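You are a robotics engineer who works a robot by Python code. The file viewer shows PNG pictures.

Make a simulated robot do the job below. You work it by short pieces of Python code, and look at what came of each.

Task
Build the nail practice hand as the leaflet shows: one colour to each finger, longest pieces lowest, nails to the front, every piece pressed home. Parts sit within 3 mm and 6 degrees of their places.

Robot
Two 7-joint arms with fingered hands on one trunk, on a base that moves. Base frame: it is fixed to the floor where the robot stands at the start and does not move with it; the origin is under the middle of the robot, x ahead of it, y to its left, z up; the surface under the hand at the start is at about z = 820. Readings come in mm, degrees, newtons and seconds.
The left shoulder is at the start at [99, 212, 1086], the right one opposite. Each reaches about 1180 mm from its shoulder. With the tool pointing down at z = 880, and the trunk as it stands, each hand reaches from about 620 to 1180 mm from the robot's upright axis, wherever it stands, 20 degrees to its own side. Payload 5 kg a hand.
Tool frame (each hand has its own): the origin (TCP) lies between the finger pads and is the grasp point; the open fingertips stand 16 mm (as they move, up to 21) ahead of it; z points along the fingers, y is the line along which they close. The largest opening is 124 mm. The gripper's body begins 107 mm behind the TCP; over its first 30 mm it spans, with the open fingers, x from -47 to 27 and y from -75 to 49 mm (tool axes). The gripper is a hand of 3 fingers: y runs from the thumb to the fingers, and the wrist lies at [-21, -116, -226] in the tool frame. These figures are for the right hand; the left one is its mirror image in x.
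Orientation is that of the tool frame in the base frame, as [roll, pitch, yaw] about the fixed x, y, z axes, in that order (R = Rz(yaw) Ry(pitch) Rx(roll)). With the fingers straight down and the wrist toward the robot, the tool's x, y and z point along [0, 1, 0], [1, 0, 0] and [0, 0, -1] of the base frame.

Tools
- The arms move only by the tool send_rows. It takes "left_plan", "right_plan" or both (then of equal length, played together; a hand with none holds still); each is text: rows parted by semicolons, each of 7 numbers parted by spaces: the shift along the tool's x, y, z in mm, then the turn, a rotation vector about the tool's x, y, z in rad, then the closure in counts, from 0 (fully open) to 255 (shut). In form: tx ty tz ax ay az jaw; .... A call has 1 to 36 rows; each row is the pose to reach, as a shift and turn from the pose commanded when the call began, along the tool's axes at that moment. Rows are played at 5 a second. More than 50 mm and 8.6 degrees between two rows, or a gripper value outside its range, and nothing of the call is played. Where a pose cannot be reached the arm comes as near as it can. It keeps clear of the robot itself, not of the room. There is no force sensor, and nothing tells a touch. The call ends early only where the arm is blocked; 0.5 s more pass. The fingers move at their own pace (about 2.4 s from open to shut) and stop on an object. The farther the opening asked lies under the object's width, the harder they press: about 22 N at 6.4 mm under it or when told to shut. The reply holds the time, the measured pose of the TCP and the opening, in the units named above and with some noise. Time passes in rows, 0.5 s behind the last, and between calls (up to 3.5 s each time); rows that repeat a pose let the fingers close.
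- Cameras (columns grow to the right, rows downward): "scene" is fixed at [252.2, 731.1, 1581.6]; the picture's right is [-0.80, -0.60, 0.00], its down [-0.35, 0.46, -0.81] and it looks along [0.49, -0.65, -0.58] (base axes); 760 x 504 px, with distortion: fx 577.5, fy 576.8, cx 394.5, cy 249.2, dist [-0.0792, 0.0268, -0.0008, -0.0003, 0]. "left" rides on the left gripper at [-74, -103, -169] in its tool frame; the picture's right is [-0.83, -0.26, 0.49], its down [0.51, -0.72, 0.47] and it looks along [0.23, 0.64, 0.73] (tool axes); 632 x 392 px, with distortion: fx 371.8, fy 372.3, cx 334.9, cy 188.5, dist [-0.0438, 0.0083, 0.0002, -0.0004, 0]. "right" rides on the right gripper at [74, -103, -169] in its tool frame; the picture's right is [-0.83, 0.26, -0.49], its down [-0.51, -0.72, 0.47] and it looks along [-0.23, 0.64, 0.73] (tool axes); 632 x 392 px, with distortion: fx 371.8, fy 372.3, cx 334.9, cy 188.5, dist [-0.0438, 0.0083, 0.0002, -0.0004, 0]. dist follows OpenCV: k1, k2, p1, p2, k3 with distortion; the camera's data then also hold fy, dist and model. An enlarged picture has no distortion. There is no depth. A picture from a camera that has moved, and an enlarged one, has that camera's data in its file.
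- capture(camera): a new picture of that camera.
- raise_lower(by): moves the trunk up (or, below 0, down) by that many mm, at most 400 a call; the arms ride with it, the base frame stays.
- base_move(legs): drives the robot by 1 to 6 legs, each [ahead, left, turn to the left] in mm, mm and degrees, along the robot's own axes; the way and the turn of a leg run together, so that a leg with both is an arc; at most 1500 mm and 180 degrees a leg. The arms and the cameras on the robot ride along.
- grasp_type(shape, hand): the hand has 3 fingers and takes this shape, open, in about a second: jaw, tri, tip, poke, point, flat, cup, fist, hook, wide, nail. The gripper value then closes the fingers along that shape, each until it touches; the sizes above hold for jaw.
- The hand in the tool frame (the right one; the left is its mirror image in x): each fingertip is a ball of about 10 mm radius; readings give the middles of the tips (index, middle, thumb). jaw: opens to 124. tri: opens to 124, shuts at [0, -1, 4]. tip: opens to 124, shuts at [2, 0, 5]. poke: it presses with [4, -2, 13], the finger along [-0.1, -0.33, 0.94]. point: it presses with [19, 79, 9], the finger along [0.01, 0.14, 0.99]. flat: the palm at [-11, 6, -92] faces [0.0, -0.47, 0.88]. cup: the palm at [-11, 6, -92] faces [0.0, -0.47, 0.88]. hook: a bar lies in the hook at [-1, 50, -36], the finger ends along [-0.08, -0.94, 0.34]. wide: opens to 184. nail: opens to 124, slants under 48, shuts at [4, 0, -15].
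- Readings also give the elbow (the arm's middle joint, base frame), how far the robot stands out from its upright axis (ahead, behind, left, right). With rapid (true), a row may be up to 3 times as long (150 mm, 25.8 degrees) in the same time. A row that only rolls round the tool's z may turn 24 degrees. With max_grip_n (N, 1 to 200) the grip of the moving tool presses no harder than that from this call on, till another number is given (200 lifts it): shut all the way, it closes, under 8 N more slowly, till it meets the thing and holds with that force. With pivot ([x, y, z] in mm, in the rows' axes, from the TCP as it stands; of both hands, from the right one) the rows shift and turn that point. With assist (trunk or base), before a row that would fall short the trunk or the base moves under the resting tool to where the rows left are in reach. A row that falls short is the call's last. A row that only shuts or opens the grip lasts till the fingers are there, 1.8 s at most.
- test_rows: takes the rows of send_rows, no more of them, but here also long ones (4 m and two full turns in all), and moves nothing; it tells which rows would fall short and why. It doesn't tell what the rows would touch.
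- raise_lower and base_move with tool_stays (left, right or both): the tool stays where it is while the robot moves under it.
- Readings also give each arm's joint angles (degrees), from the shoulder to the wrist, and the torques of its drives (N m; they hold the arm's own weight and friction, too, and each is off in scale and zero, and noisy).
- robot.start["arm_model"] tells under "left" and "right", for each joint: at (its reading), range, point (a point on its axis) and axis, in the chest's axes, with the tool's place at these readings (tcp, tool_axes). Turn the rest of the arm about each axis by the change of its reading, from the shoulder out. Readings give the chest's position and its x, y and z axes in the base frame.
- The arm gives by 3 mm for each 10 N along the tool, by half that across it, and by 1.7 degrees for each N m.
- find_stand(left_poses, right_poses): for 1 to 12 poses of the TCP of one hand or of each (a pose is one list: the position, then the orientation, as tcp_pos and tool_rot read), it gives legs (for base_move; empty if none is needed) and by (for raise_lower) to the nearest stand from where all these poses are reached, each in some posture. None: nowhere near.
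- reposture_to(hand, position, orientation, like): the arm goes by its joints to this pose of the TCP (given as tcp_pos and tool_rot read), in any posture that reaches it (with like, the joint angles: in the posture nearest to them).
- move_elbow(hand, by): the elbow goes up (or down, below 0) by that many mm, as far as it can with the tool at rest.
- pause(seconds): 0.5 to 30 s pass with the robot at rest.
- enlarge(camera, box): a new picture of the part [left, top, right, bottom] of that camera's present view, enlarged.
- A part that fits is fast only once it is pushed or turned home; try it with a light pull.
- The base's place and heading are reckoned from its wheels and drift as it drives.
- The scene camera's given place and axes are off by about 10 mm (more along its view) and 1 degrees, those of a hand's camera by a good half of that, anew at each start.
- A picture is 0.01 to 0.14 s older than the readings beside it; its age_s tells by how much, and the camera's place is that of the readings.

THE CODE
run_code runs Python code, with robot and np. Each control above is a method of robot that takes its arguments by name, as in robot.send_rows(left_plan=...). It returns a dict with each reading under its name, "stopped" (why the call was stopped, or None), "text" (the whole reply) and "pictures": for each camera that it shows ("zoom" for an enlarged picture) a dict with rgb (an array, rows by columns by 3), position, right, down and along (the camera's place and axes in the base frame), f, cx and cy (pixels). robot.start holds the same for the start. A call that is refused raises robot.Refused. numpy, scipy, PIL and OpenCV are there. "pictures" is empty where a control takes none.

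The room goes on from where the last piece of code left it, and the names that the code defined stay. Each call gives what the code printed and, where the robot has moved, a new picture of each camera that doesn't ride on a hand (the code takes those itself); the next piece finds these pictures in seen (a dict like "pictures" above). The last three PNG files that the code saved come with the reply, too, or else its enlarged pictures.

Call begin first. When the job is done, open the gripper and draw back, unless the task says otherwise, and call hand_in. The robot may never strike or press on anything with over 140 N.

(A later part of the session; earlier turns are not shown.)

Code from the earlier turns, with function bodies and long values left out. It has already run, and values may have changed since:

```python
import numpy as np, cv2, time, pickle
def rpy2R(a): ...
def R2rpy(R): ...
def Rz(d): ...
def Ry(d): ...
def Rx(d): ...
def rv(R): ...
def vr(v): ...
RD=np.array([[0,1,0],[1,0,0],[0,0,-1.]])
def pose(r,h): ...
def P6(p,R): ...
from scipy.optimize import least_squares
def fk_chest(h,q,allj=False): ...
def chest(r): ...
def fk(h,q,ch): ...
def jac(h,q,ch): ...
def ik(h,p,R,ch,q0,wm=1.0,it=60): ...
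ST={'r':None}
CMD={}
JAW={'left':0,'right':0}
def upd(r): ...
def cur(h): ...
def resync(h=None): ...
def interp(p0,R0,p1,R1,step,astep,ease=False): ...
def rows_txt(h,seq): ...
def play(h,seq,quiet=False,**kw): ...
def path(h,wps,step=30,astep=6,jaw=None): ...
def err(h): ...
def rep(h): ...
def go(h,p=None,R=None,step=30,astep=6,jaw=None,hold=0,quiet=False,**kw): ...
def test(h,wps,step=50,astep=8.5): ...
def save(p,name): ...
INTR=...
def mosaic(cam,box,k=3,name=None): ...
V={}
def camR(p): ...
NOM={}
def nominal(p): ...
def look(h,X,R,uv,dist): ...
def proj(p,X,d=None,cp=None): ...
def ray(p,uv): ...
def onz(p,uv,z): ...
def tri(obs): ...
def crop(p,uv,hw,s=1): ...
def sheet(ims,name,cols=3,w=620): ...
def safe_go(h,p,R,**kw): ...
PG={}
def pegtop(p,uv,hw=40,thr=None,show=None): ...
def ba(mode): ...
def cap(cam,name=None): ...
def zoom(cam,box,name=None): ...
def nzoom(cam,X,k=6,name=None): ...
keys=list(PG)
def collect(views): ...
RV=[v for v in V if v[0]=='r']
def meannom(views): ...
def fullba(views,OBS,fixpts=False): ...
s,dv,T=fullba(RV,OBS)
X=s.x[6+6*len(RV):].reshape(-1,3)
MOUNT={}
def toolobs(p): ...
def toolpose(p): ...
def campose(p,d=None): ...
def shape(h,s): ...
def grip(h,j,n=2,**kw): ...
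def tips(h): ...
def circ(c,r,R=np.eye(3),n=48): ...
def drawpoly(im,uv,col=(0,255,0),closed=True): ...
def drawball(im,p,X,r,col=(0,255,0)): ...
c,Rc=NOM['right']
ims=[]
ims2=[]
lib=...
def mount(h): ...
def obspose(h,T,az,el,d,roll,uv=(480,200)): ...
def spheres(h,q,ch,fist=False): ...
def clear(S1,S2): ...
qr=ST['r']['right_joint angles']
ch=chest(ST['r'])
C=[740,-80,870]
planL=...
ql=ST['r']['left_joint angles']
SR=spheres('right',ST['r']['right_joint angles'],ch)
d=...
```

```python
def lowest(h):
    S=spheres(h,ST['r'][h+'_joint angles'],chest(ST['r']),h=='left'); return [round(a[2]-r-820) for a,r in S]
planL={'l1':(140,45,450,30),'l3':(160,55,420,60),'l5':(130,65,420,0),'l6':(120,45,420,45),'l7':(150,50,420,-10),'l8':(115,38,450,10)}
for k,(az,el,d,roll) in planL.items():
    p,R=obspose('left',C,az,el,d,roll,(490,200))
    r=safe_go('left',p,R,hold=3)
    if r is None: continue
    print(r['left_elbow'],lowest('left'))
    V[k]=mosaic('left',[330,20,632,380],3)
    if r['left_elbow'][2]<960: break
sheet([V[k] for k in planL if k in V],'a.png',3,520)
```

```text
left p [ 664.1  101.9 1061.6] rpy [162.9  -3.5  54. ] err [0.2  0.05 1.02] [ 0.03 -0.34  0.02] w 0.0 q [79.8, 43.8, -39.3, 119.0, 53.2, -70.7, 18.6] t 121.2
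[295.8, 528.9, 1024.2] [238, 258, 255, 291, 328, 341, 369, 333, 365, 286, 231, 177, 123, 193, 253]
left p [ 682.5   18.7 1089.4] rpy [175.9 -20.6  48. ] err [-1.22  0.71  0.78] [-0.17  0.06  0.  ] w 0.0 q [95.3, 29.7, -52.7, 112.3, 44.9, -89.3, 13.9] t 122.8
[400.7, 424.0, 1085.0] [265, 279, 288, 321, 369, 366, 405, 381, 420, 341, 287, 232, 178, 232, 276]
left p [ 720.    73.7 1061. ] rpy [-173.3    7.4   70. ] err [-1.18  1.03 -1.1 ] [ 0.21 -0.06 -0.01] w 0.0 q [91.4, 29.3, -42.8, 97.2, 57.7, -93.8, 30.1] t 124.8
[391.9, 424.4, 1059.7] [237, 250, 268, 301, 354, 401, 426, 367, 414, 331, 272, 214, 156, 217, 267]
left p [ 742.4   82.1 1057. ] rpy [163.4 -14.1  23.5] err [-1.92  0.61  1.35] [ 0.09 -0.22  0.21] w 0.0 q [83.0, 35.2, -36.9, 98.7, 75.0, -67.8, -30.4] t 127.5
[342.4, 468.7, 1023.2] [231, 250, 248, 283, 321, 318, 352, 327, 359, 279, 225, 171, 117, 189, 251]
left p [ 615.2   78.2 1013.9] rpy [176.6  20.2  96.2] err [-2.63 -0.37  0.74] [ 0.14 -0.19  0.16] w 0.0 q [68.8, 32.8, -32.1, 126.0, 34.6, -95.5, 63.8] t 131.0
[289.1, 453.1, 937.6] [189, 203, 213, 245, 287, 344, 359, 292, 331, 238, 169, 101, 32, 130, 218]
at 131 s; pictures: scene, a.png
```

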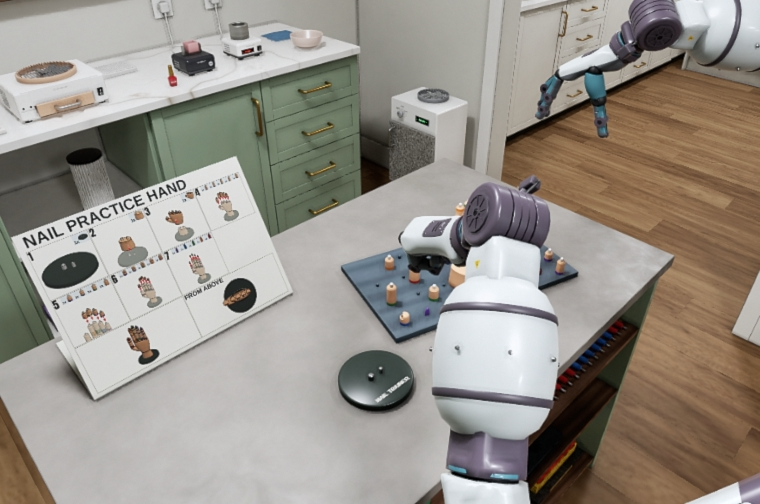

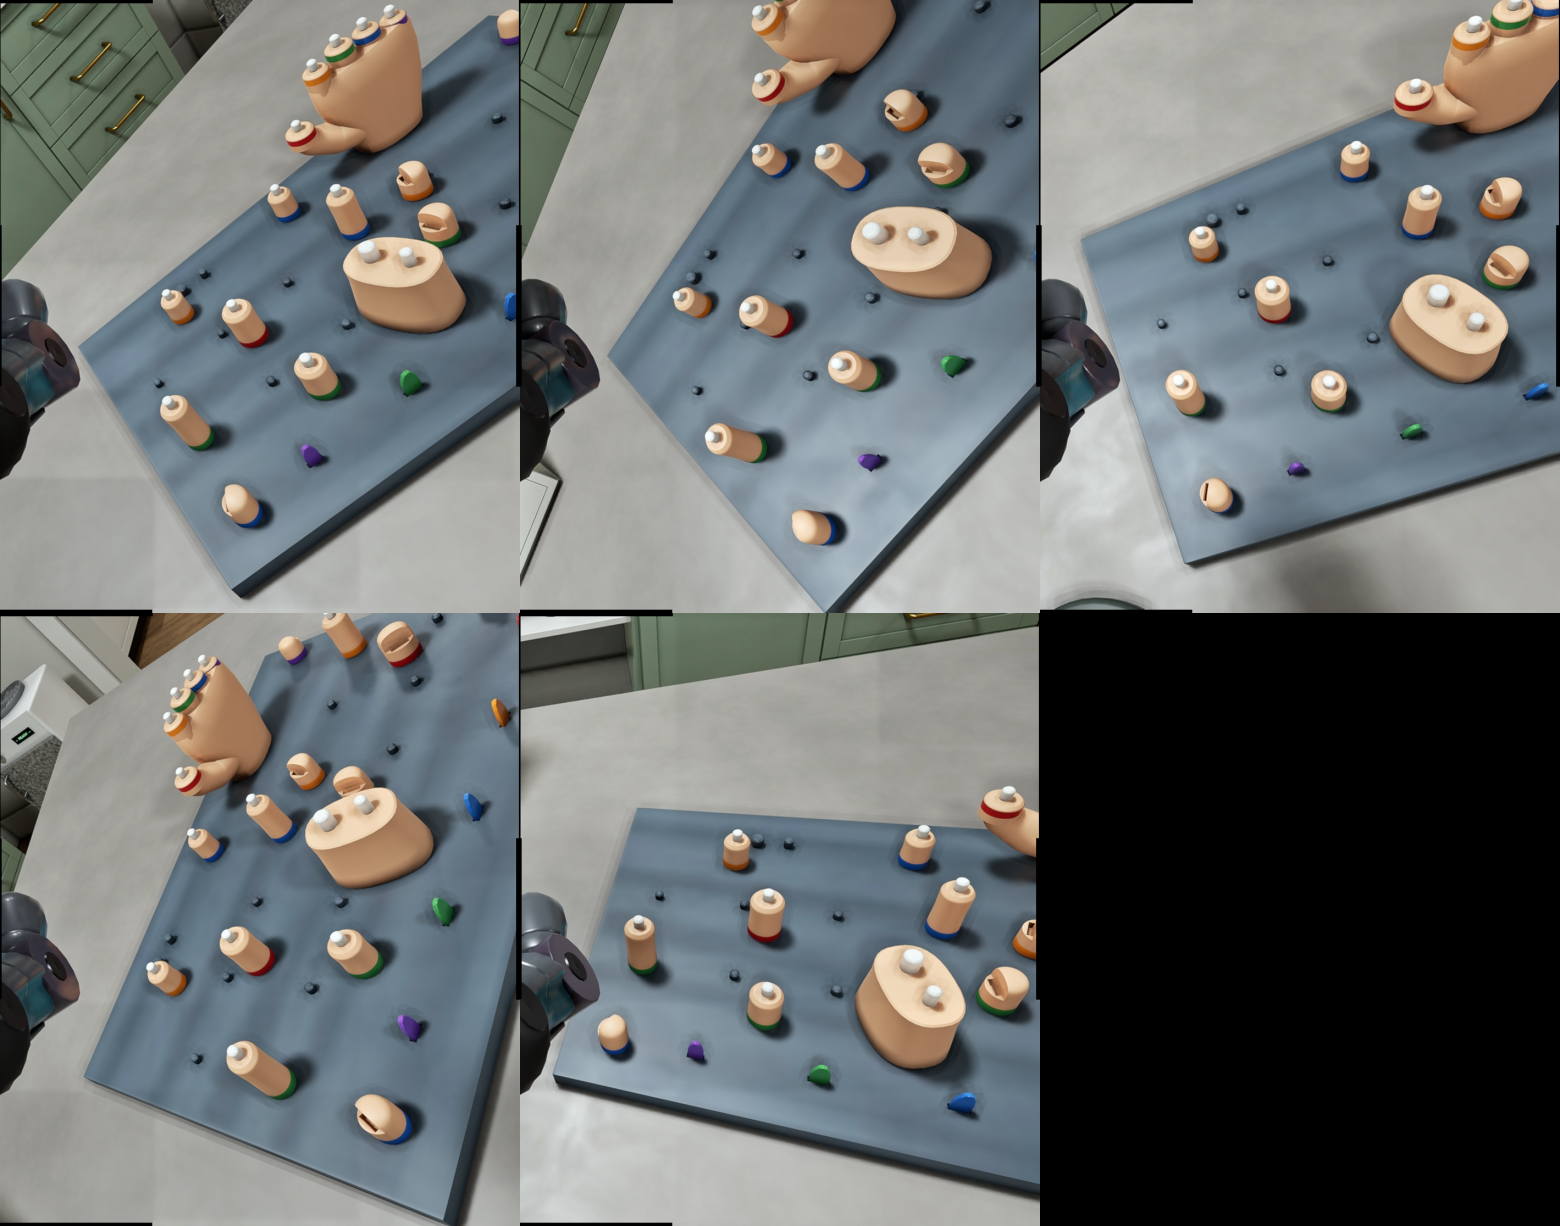

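```python
r=upd(robot.move_elbow(hand='left',by=200)); print(r['left_elbow']); rep('left')
LV=[v for v in V if v[0]=='l']
c,Rc,N=meannom(LV); NOM['left']=(c,Rc); print(c)
def collect(views,hw=30,tol=12):
    O=[]
    for v in views:
        H,W=V[v]['rgb'].shape[:2]
        for k in PG:
            uv=proj(V[v],PG[k])
            if not(25<uv[0]<W-25 and 25<uv[1]<H-25): continue
            q=pegtop(V[v],uv,hw)
            if q is not None and np.linalg.norm(q-uv)<tol: O.append((v,k,q))
    return O
for it,(hw,tol) in enumerate([(55,45),(30,6)]):
    OL=collect(LV,hw,tol); print(len(OL))
    s,dv,T=fullba(LV,OL,True); d=s.x[:6]
    MOUNT['left']=(c+Rc@d[:3],Rc@vr(np.radians(d[3:])))
    for i,v in enumerate(LV): V[v]['tp']=(T[v][0]+dv[i,:3],vr(np.radians(dv[i,3:]))@T[v][1])
print(MOUNT['left'])
```

```text
[310.0, 559.3, 1132.0]
left p [ 616.3   77.4 1013.7] rpy [176.6  20.2  96.1] err [-1.53 -1.17  0.54] [ 0.14 -0.19  0.06] w 0.0 q [98.6, 51.0, -70.1, 125.9, 46.0, -75.5, 87.0] t 133.0
[ -73.61 -103.66 -169.23]
53
mount [-0.5  -5.07 -1.99  0.    0.06  0.54] +- [0.3  0.28 0.21 0.04 0.04 0.03]
l1 12 0.15 [-0.57 -0.29 -0.38  0.06  0.1  -0.03]
l3 9 0.17 [-0.42  0.2  -0.12  0.02 -0.02 -0.  ]
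l5 10 0.13 [-0.12 -0.24  0.01 -0.    0.01  0.02]
l6 13 0.14 [ 0.89  0.45  0.41 -0.01 -0.07  0.01]
l7 9 0.31 [ 0.85  0.11  0.21 -0.05 -0.08  0.03]
53
mount [-0.49 -5.09 -2.01 -0.    0.06  0.54] +- [0.3  0.28 0.21 0.04 0.04 0.03]
l1 12 0.15 [-0.56 -0.29 -0.36  0.06  0.1  -0.03]
l3 9 0.18 [-0.41  0.2  -0.15  0.01 -0.02 -0.  ]
l5 10 0.13 [-0.12 -0.23  0.01 -0.01  0.01  0.02]
l6 13 0.14 [ 0.87  0.46  0.43 -0.01 -0.08  0.01]
l7 9 0.31 [ 0.86  0.1   0.21 -0.05 -0.07  0.03]
(array([ -76.26, -101.15, -173.34]), array([[-0.83,  0.52,  0.23],
       [-0.27, -0.72,  0.64],
       [ 0.5 ,  0.47,  0.73]]))
at 133 s; pictures: scene
```

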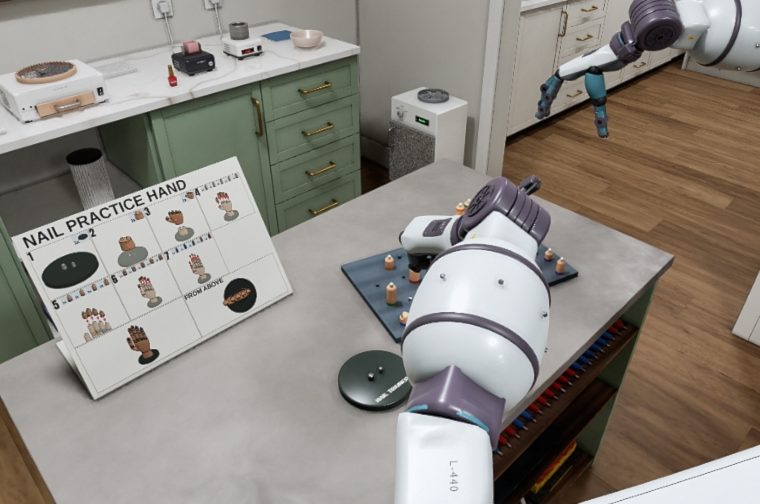

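```python
B=np.array([669,186,845.])
for k,(az,el,d,roll) in {'lb1':(150,55,300,20),'lb2':(100,30,320,10)}.items():
    p,R=obspose('left',B,az,el,d,roll,(490,200)); print(p,R2rpy(R))
    r=safe_go('left',p,R,hold=3); print(r['left_elbow'],lowest('left'))
    V[k]=mosaic('left',[380,100,600,300],5)
sheet([V['lb1'],V['lb2']],'a.png',2,900)
V['s1']=mosaic('scene',[330,185,595,420],5,'b.png')
```

```text
[655.54 302.13 927.01] [173.67   2.03  72.01]
left p [655.2 301.9 926.1] rpy [173.8   1.9  71.9] err [-0.34 -0.23 -0.91] [ 0.16  0.08 -0.11] w 0.0 q [97.0, 69.8, -76.5, 113.4, 59.9, -48.1, 34.4] t 135.4
[187.5, 646.7, 1166.6] [104, 121, 129, 164, 209, 238, 265, 218, 258, 240, 247, 254, 261, 290, 309]
[736.9  323.11 885.88] [151.01  15.33  25.45]
left p [736.8 324.2 884.8] rpy [150.9  15.3  25.7] err [-0.1   1.09 -1.08] [-0.08 -0.08  0.28] w 0.0 q [83.0, 54.0, -58.7, 68.3, 137.8, -61.5, -67.0] t 138.1
[254.7, 578.1, 1069.9] [56, 77, 65, 97, 119, 150, 163, 113, 135, 123, 137, 151, 164, 222, 270]
at 138 s; pictures: scene, a.png, b.png
```

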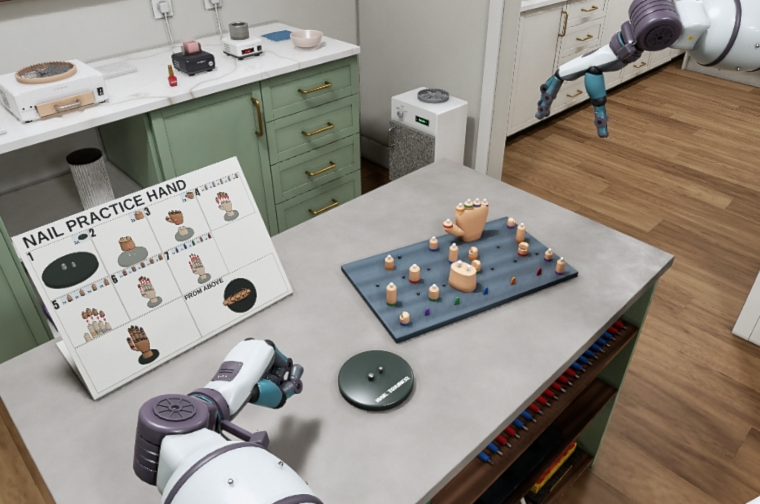

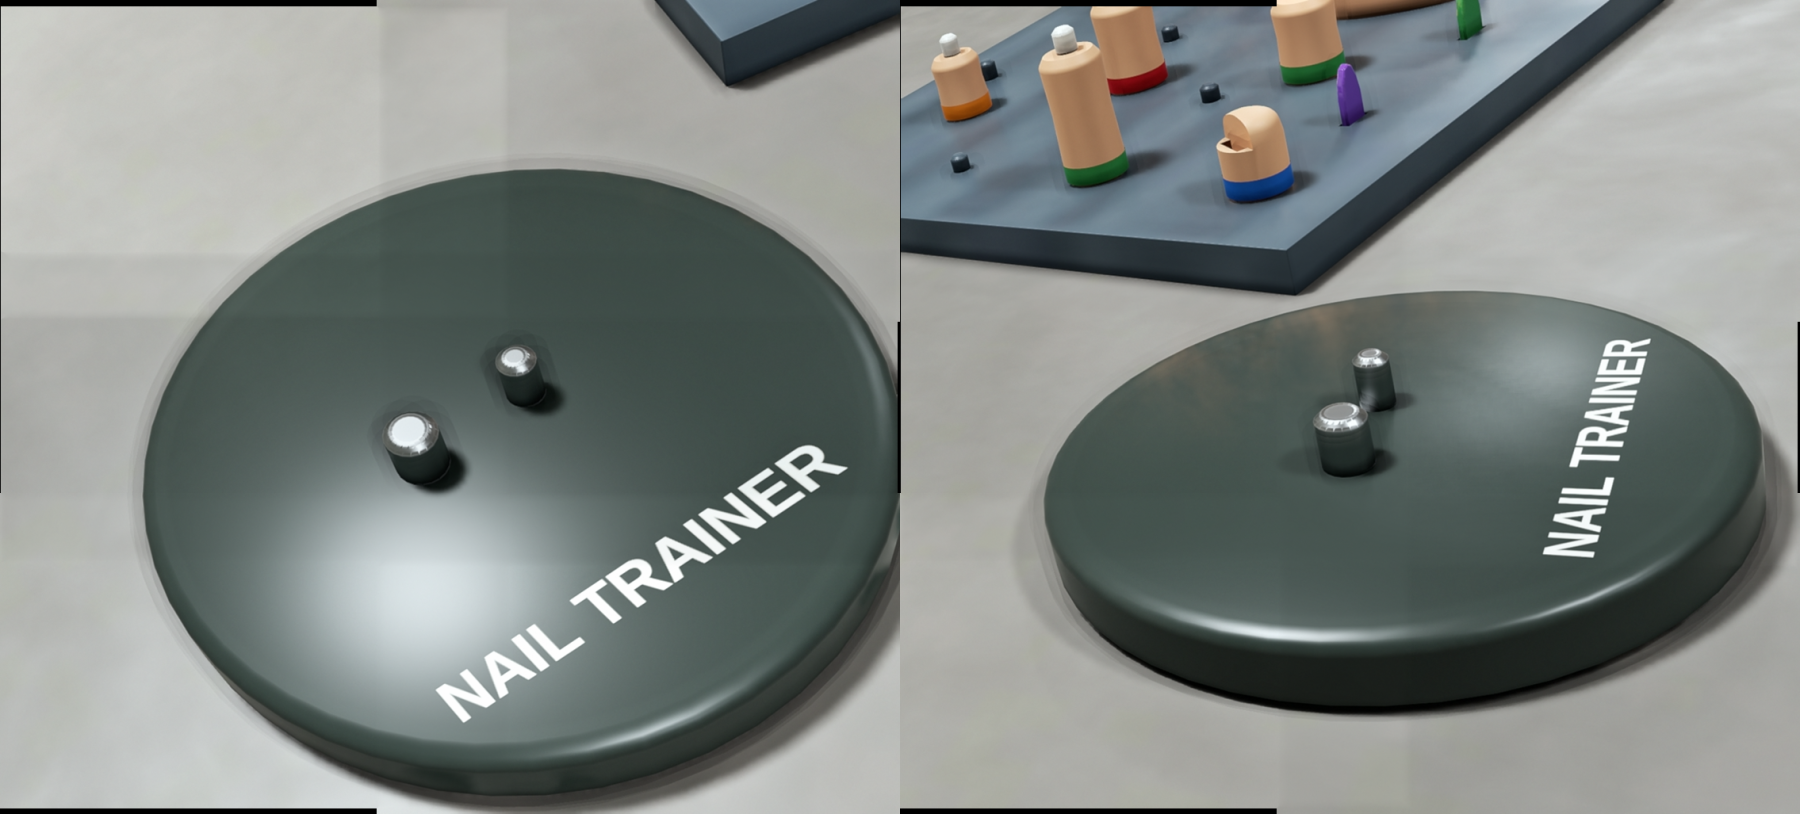

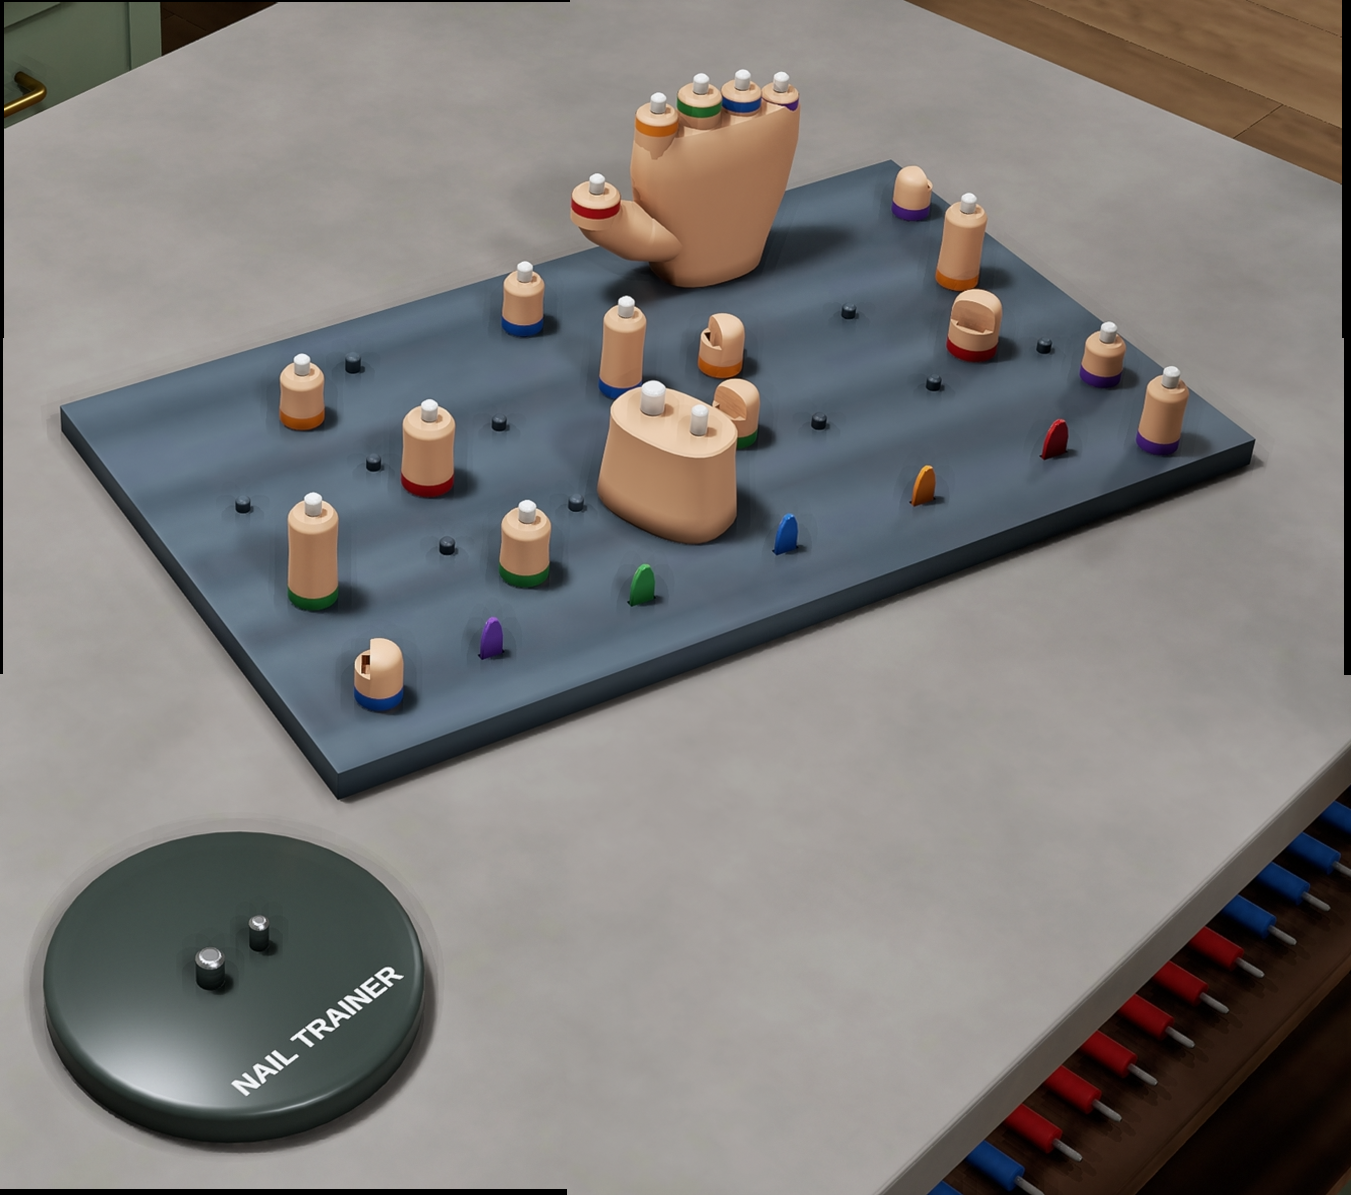

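```python
sp=dict(Gp=(313,498),Om=(302,360),Rp=(429,405),Gm=(527,506),Bm=(525,267),Bp=(626,302),W1=(653,389),W2=(699,411),Pt=(597,179),Pi=(658,98),Pm=(701,79),Pr=(742,75),Pl=(781,77),Op=(968,199),Vm=(1108,328),Vp=(1171,372))
S=V['s1']; print(S['rgb'].shape)
so={k:pegtop(S,uv,16) for k,uv in sp.items()}; so={k:v for k,v in so.items() if v is not None}
o0,R0=np.array(S['position']),camR(S)
def res(d): return np.concatenate([proj(S,PG[k],cp=(o0+d[:3],R0@vr(np.radians(d[3:]))))-so[k] for k in so])
s=least_squares(res,np.zeros(6),loss='soft_l1'); print(len(so),s.x,np.sqrt((s.fun**2).mean()))
MOUNT['scene']=(o0+s.x[:3],R0@vr(np.radians(s.x[3:])))
s1_=V['lb1']['rgb'].shape[1]/900
A=np.array
for n,a,b,c_ in [('B1',(406,429),(439,411),(210,955)),('B2',(514,356),(471,353),(259,920)),('ct',(722,41),(388,250),(338,773)),('cb',(728,84),(397,294),(339,799))]:
    X,e=tri([(V['lb1'],A(a)*s1_),(V['lb2'],A(b)*s1_),(S,c_)]); print(n,X,np.round(e,2)); 
    if n[0]=='B': PG[n]=X
ims=[crop(V[v],proj(V[v],PG[k]),30,3) for k in ['B1','B2'] for v in ['r12','r13','r15','r16','lb1','lb2','s1']]
for i in ims: cv2.drawMarker(i,(90,90),(255,0,0),cv2.MARKER_CROSS,8)
sheet(ims,'a.png',7,180)
```

```text
(1195, 1351, 3)
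16 [-12.94  -0.92   7.45   0.52   1.23   0.46] 0.13756502193810166
B1 [667.89 194.88 847.98] [0.41 0.1  0.36]
B2 [663.9  172.   847.79] [0.51 0.08 0.57]
ct [692.57  84.48 833.43] [0.68 0.1  0.67]
cb [692.5   84.16 820.08] [0.49 0.17 0.37]
at 138 s; pictures: a.png
```

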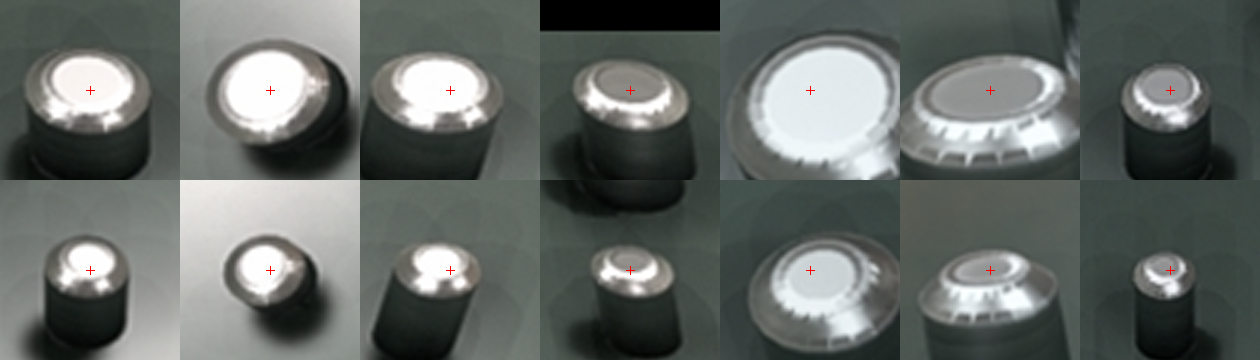

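```python
vs=['r12','r13','r15','r16','lb1','lb2','s1']
for k,L in {'B1':[(86,78),(84,87),(76,79),(89,80),(108,94),(88,85),(85,84)],'B2':[(89,79),(84,85),(77,80),(89,80),(104,93),(87,88),(84,86)]}.items():
    X,e=tri([(V[v],proj(V[v],PG[k])+(A(u)-90)/3) for v,u in zip(vs,L)]); print(k,X,np.round(e,2)); PG[k]=X
lib = r'''
A=lambda x: np.array(x,float)
def plane_img(p,O,U,W_,ru,rw,s=8,grid=5,lab=True):
    us=np.arange(ru[0],ru[1],1/s); ws=np.arange(rw[1],rw[0],-1/s)
    X=A(O)+us[None,:,None]*A(U)+ws[:,None,None]*A(W_)
    uv=proj(p,X).astype(np.float32)
    im=cv2.remap(p['rgb'],uv[...,0],uv[...,1],cv2.INTER_CUBIC)
    if grid:
        ov=im.copy()
        for u in np.arange(np.ceil(ru[0]/grid)*grid,ru[1],grid):
            x=int(round((u-ru[0])*s)); cv2.line(ov,(x,0),(x,im.shape[0]),(255,0,0) if u==0 else (255,255,0),1)
        for w in np.arange(np.ceil(rw[0]/grid)*grid,rw[1],grid):
            y=int(round((rw[1]-w)*s)); cv2.line(ov,(0,y),(im.shape[1],y),(255,0,0) if w==0 else (255,255,0),1)
        im=cv2.addWeighted(ov,0.4,im,0.6,0)
        if lab:
            for w in np.arange(np.ceil(rw[0]/grid/2)*grid*2,rw[1],grid*2): cv2.putText(im,'%g'%w,(1,int((rw[1]-w)*s)-2),0,0.4,(255,255,255),1,cv2.LINE_AA)
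            for u in np.arange(np.ceil(ru[0]/grid/2)*grid*2,ru[1],grid*2): cv2.putText(im,'%g'%u,(int((u-ru[0])*s)+1,im.shape[0]-3),0,0.4,(255,255,255),1,cv2.LINE_AA)
    return im
def side_img(p,O,ru=(-16,16),rw=(-10,60),s=8,grid=5,txt=None):
    o,R=campose(p); d=A(O)-o; U=np.array([d[1],-d[0],0]); U/=np.linalg.norm(U)
    im=plane_img(p,O,U,[0,0,1],ru,rw,s,grid)
    if txt: cv2.putText(im,txt,(30,14),0,0.5,(255,255,255),1,cv2.LINE_AA)
    return im
def top_img(p,O,hw=16,s=8,grid=5,yaw=0,txt=None):
    im=plane_img(p,O,Rz(yaw)@[0,-1,0],Rz(yaw)@[1,0,0],(-hw,hw),(-hw,hw),s,grid)
    if txt: cv2.putText(im,txt,(30,14),0,0.5,(255,255,255),1,cv2.LINE_AA)
    return im
def hs(ims,name,cols=99):
    sheet(ims,name,min(cols,len(ims)),ims[0].shape[1])
'''
open('lib9.py','w').write(lib); exec(lib)
ZT=833.5
hs([side_img(V['s1'],[*PG[k][:2],ZT],s=6,txt=k) for k in ['Vp','Bp','Gp','Op','Rp','Vm','Bm','Gm','Om']],'a.png')
hs([side_img(V['lb2'],[*PG[k][:2],ZT],s=10,txt=k) for k in ['Gp','Om']]+[side_img(V['lb2'],[*PG['B1'][:2],ZT],s=10,txt='B1'),side_img(V['lb2'],[*PG['B2'][:2],ZT],s=10,txt='B2')],'b.png')
d=PG['B1']-PG['B2']; print(np.linalg.norm(d[:2]),np.degrees(np.arctan2(-d[0],d[1])))
d=PG['W1']-PG['W2']; print(np.linalg.norm(d[:2]),np.degrees(np.arctan2(-d[0],d[1])))
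d=PG['Pt']-PG['Pl']; print(np.linalg.norm(d[:2]),np.degrees(np.arctan2(-d[0],d[1])))
```

```text
B1 [667.87 195.41 848.87] [0.36 0.41 0.76 0.16 1.38 0.24 0.46]
B2 [664.03 172.58 848.5 ] [0.36 0.49 0.71 0.15 1.23 0.24 0.35]
23.149971113118852 -9.55622198897934
23.04182622608931 -94.88101883449656
97.50689390519672 -26.434185817903067
at 138 s; pictures: a.png, b.png
```

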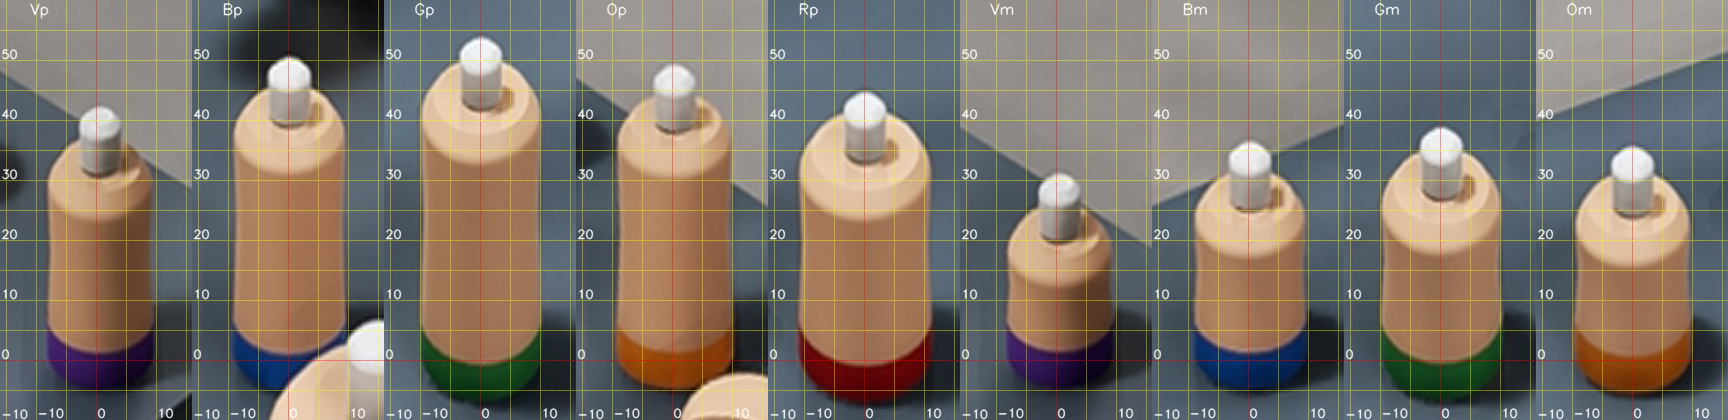

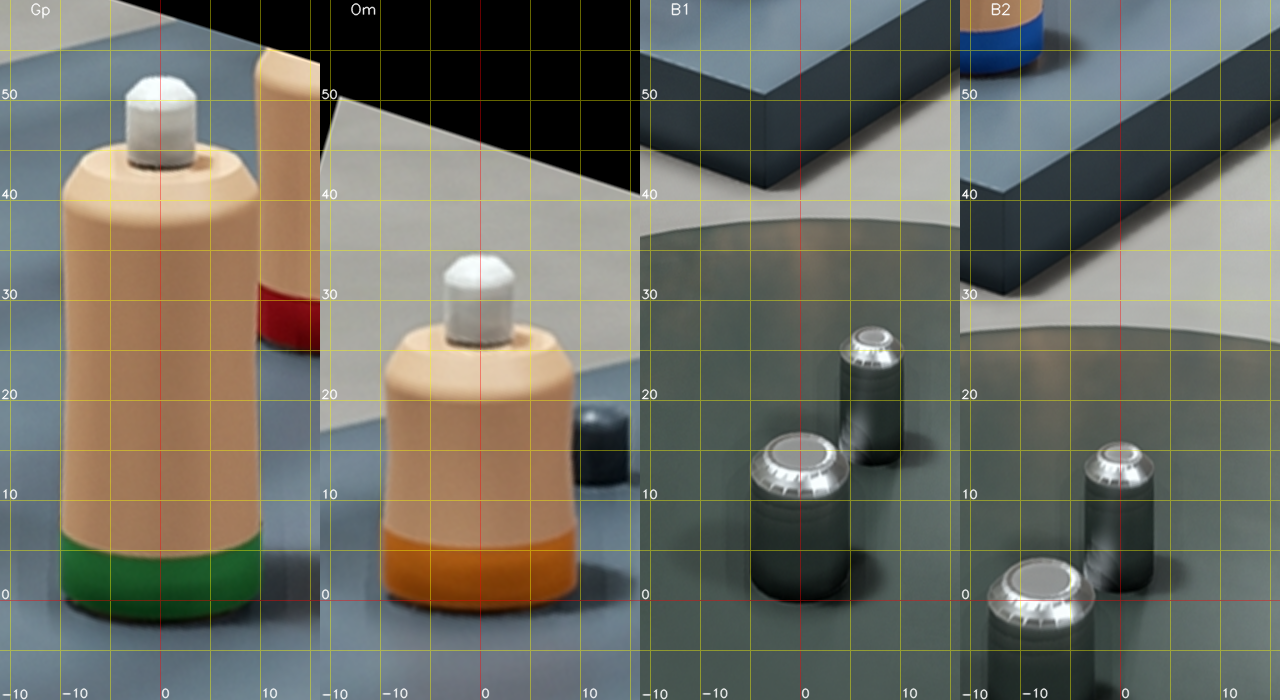

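```python
Wc=(PG['W1']+PG['W2'])/2; print(Wc)
yW=-94.9
ims=[top_img(V[v],[Wc[0],Wc[1],z],45,6,5,yW,txt='%s %g'%(v,z)) for v,z in [('r3',879),('r1',879),('l1',879),('r3',834),('r17',834),('r14',834)]]
hs(ims,'a.png',3)
u=PG['Pt']-PG['Pl']; u[2]=0; u/=np.linalg.norm(u)
for k in ['Pt','Pi','Pm','Pr','Pl']: print(k,(PG[k]-PG['Pm'])@u,(PG[k]-PG['Pm'])@np.cross(u,[0,0,1]),PG[k][2])
O=A([*PG['Pm'][:2],ZT])
ims=[plane_img(V[v],O,-u,[0,0,1],(-70,65),(-15,115),5) for v in ['r10','r2','s1']]
hs(ims,'b.png')
S=V['s1']
TP={k:onz(S,uv,ZT+3) for k,uv in dict(Bt=(379,690),Gt=(735,430),Ot=(721,360),Rt=(973,345),Vt=(911,205)).items()}
NL={k:onz(S,uv,ZT) for k,uv in dict(Vn=(491,657),Gn=(641,603),Bn=(786,552),On=(923,503),Rn=(1054,457)).items()}
print(TP,NL)
```

```text
[ 675.2  -126.9   889.39]
Pt 52.56891285583304 0.04422868822516889 899.3815712519747
Pi 22.428077356890544 0.036226754119359605 933.3160456246587
Pm 0.0 0.0 937.4407503533946
Pr -22.91156235565202 -0.046529639636889594 933.5229527964219
Pl -44.93798104936367 0.04422868822516616 926.4507747378434
{'Bt': array([705.25,  40.61, 836.5 ]), 'Gt': array([ 675.8 , -186.87,  836.5 ]), 'Ot': array([ 706.38, -228.99,  836.5 ]), 'Rt': array([ 620.09, -306.45,  836.5 ]), 'Vt': array([ 695.54, -396.73,  836.5 ])} {'Vn': array([682.51,  -3.74, 833.5 ]), 'Gn': array([651.52, -66.59, 833.5 ]), 'Bn': array([ 619.75, -129.58,  833.5 ]), 'On': array([ 588.59, -192.35,  833.5 ]), 'Rn': array([ 557.18, -254.55,  833.5 ])}
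at 138 s; pictures: a.png
```

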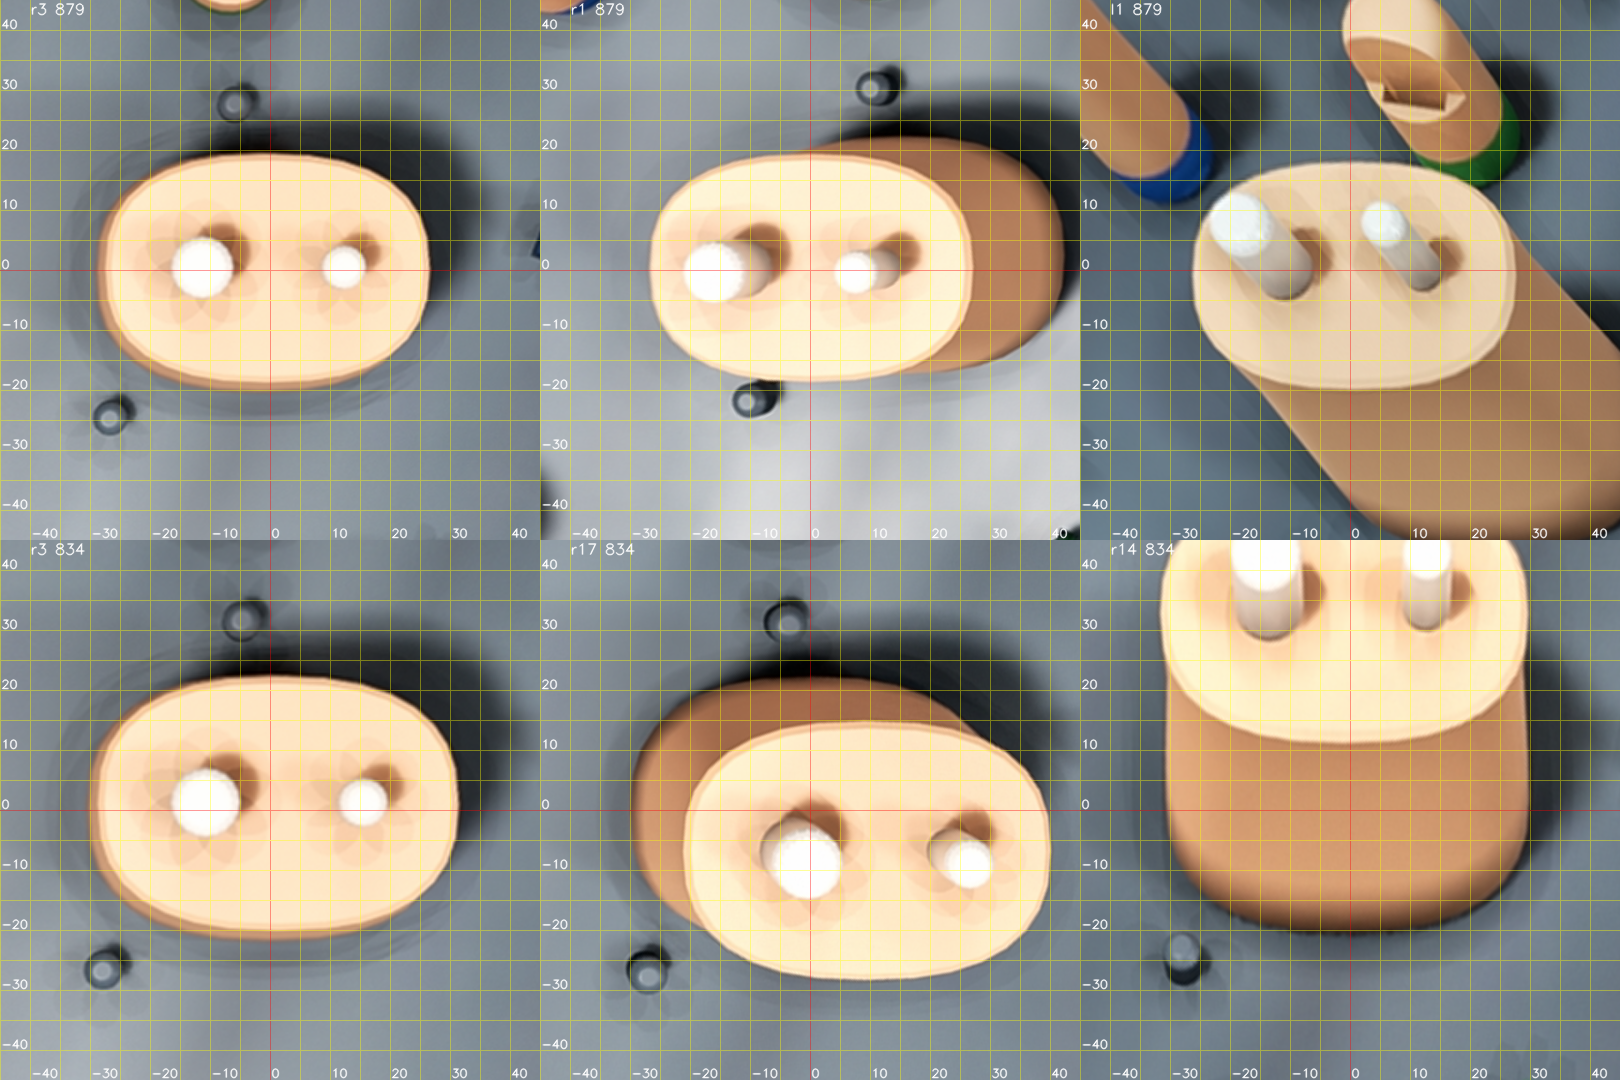

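View /workdir/runs/start0/b.png

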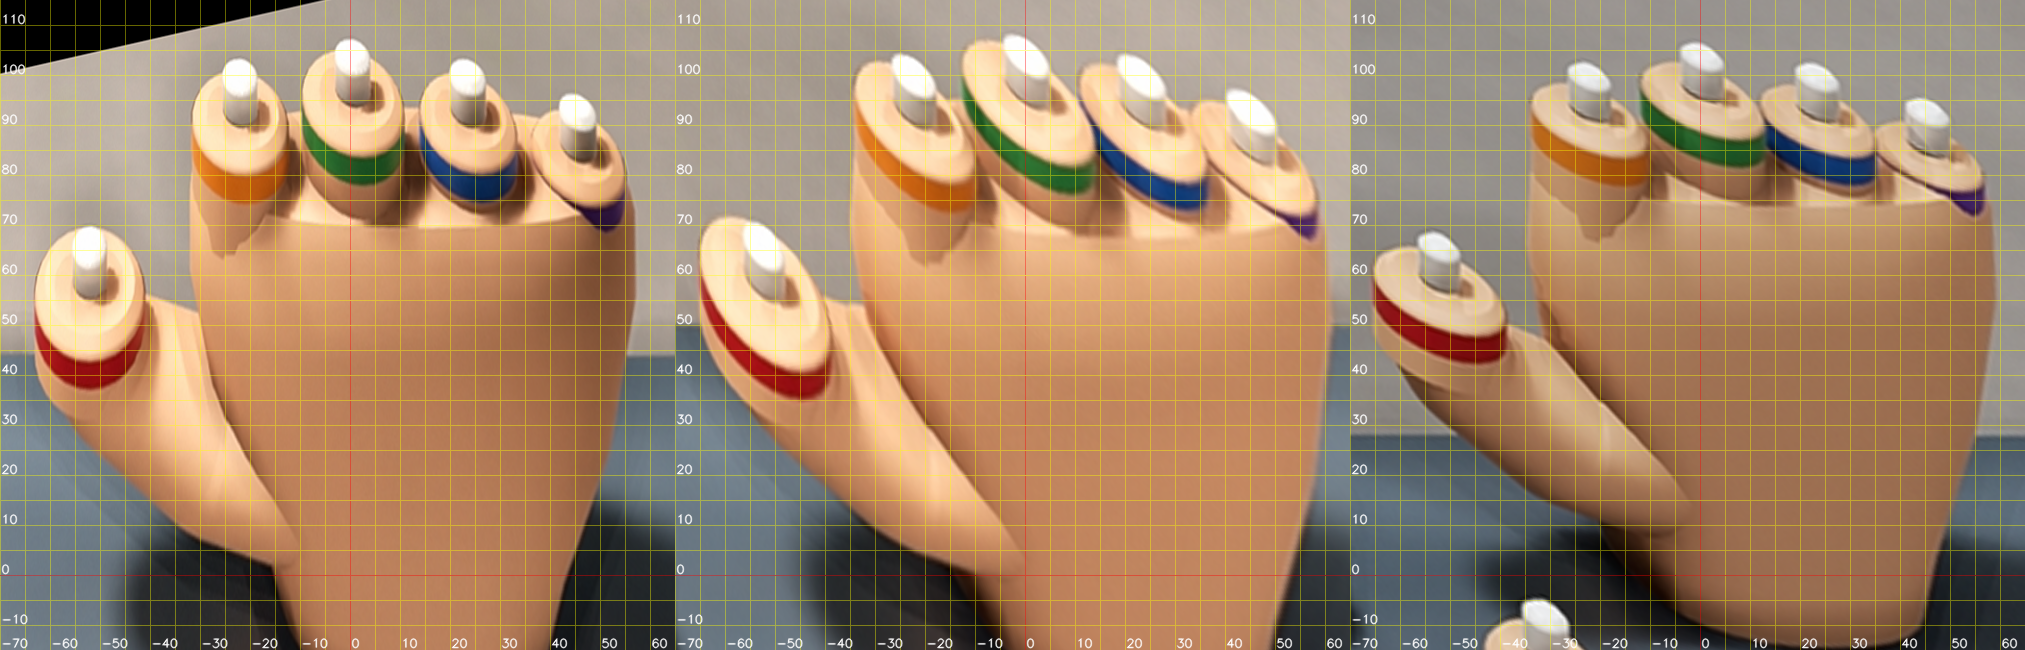

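```python
lib = r'''
def mpose(h):
    return toolobs(cap(h))
def RY(yaw): return Rz(yaw)@RD
def yawof(R): return np.degrees(np.arctan2(R[1,1],R[0,1]))
def mv(h,wps,step=35,astep=7,hold=2,jaw=None,check=True,quiet=False,**kw):
    if check:
        t=test(h,wps)
        if not t.startswith('every row is in reach'): raise RuntimeError(t)
    seq=path(h,wps,step,astep,jaw); seq+=[seq[-1]]*hold
    r=play(h,seq,**kw)
    if not quiet: rep(h)
    if r['stopped']: raise RuntimeError(r['stopped'])
    return r
def rel(h,d,step=10,hold=2,quiet=True,**kw):
    return mv(h,[(CMD[h][0]+A(d),None)],step=step,hold=hold,check=False,quiet=quiet,**kw)
'''
open('lib10.py','w').write(lib); exec(lib)
shape('right','tri')
for j in (140,180):
    print(j,grip('right',j,3),tips('right').tolist())
grip('right',140,3)
mv('right',[([Wc[0],Wc[1],1050],RY(-50)),([Wc[0],Wc[1],1000],RY(yW)),([Wc[0],Wc[1],915],None)])
print(mpose('right')[0])
p=nzoom('right',Wc,2.5); im=p['rgb'].copy()
for k in ['W1','W2']: drawpoly(im,proj(p,circ(PG[k],3)))
save(im,'a1.png'); nzoom('scene',Wc,5,'a2.png')
```

```text
140 56.0 [[11.9, 36.9, 5.2], [-11.8, 36.8, 3.8], [0.3, -38.2, 2.5]]
180 36.2 [[11.2, 27.4, 4.8], [-13.0, 26.9, 5.7], [-0.4, -30.0, 3.5]]
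right p [ 674.5 -126.2  916.9] rpy [-179.8   -0.2   -4.6] err [-0.7  0.7  1.9] [ 0.18 -0.22  0.3 ] w 54.5 q [131.8, 20.9, -119.9, 90.2, -89.6, 100.1, -20.7] t 149.0
[ 674.44 -125.92  917.08]
at 149 s; pictures: scene, a1.png, a2.png
```

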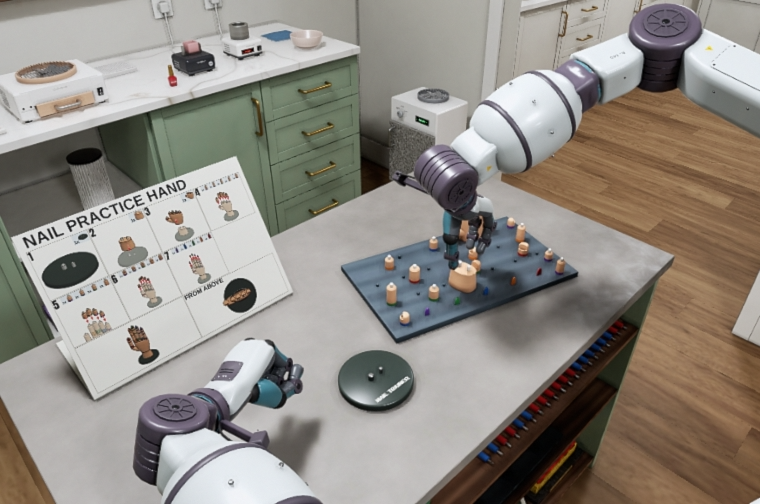

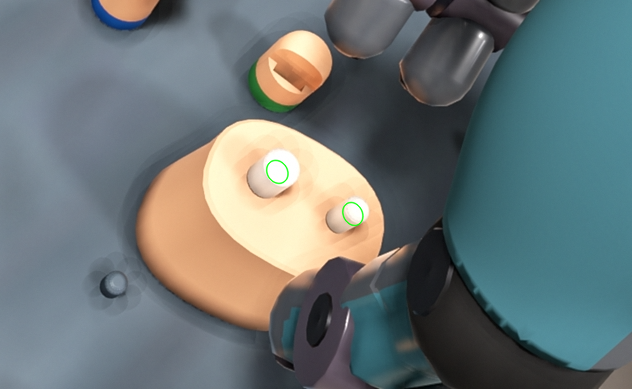

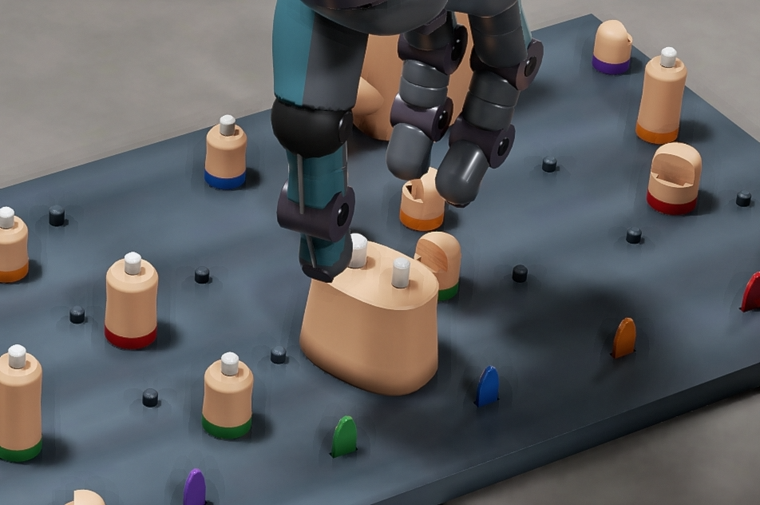

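```python
mv('right',[([Wc[0]+0.5,Wc[1]-0.3,870],None)],step=10)
print(mpose('right')[0])
i1=nzoom('scene',Wc-[0,0,15],6)
w=grip('right',255,4); print(w,tips('right').tolist()); rep('right')
i2=nzoom('scene',Wc-[0,0,15],6)
sheet([i1,i2],'a1.png',2,760)
p=nzoom('right',Wc,3); im=p['rgb'].copy()
for k in ['W1','W2']: drawpoly(im,proj(p,circ(PG[k],3)))
save(im,'a2.png')
```

```text
right p [ 675.4 -127.   870.8] rpy [-179.8   -0.1   -4.6] err [-0.3  0.2  0.8] [ 0.19 -0.12  0.3 ] w 54.5 q [127.2, 20.0, -121.3, 88.2, -92.2, 97.3, -19.9] t 150.7
[ 675.4  -127.08  870.59]
31.1 [[12.2, 25.0, 4.9], [-13.0, 24.6, 4.4], [0.4, -28.1, 4.5]]
right p [ 675.6 -127.8  871.4] rpy [-179.9   -0.2   -4.6] err [-0.1 -0.6  1.4] [ 0.08 -0.21  0.3 ] w 31.1 q [127.2, 20.0, -121.2, 88.2, -92.2, 97.3, -20.0] t 152.5
at 153 s; pictures: scene, a1.png, a2.png
```

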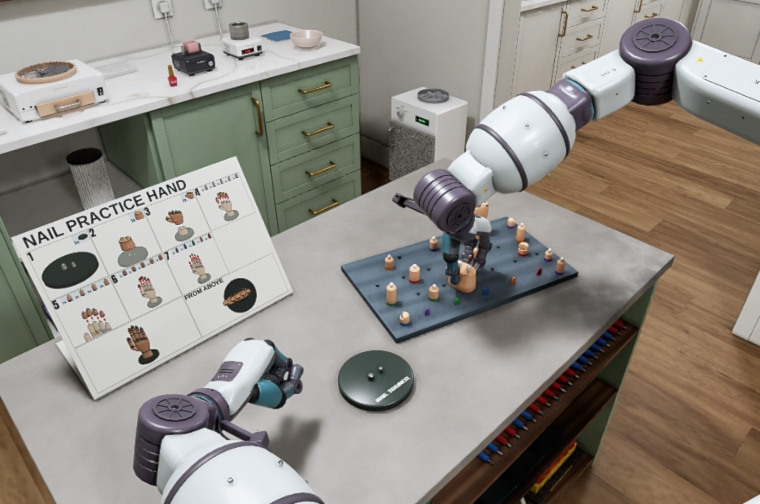

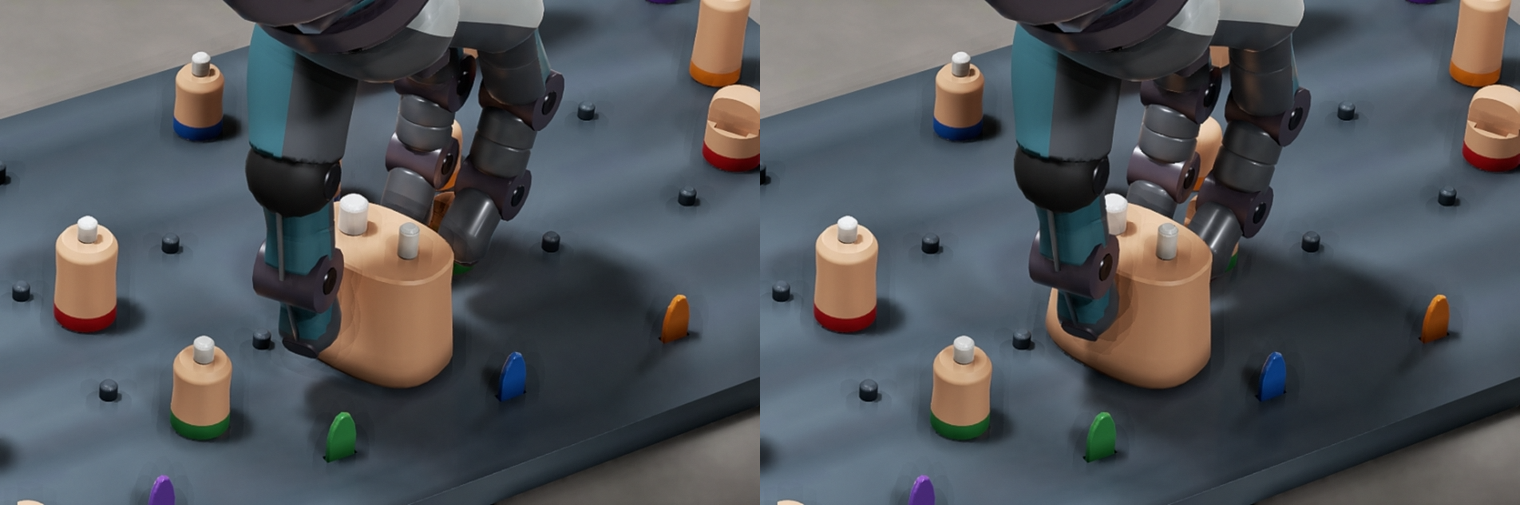

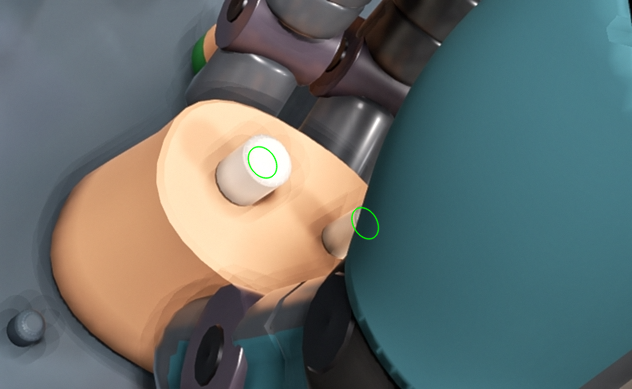

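```python
tp,tR=mpose('right')
G=dict(p=tR.T@(A([Wc[0],Wc[1],ZT])-tp),R=tR.T@Rz(yW))
print(G)
p_before=zoom('right',[240,170,400,270])
rel('right',[0,0,15],step=4); rep('right')
rel('right',[0,0,75],step=20); rep('right')
p_after=zoom('right',[240,170,400,270])
sheet([p_before,p_after],'a2.png',2,632)
nzoom('scene',Wc+[0,0,0],4,'a1.png')
```

```text
{'p': array([ 0.23, -0.48, 37.88]), 'R': array([[-0.,  1.,  0.],
       [ 1.,  0., -0.],
       [-0.,  0., -1.]])}
right p [ 676.2 -128.2  884.4] rpy [-179.8   -0.2   -4.6] err [ 0.5 -1.  -0.6] [ 0.18 -0.22  0.3 ] w 30.7 q [128.1, 20.4, -120.8, 88.7, -91.7, 98.1, -20.2] t 153.8
right p [ 675.7 -128.1  957.1] rpy [-179.8   -0.2   -4.6] err [-0.  -0.9 -2.9] [ 0.18 -0.22  0.3 ] w 30.7 q [132.9, 21.8, -118.1, 90.3, -88.9, 102.5, -22.1] t 155.1
at 155 s; pictures: scene, a2.png, a1.png
```

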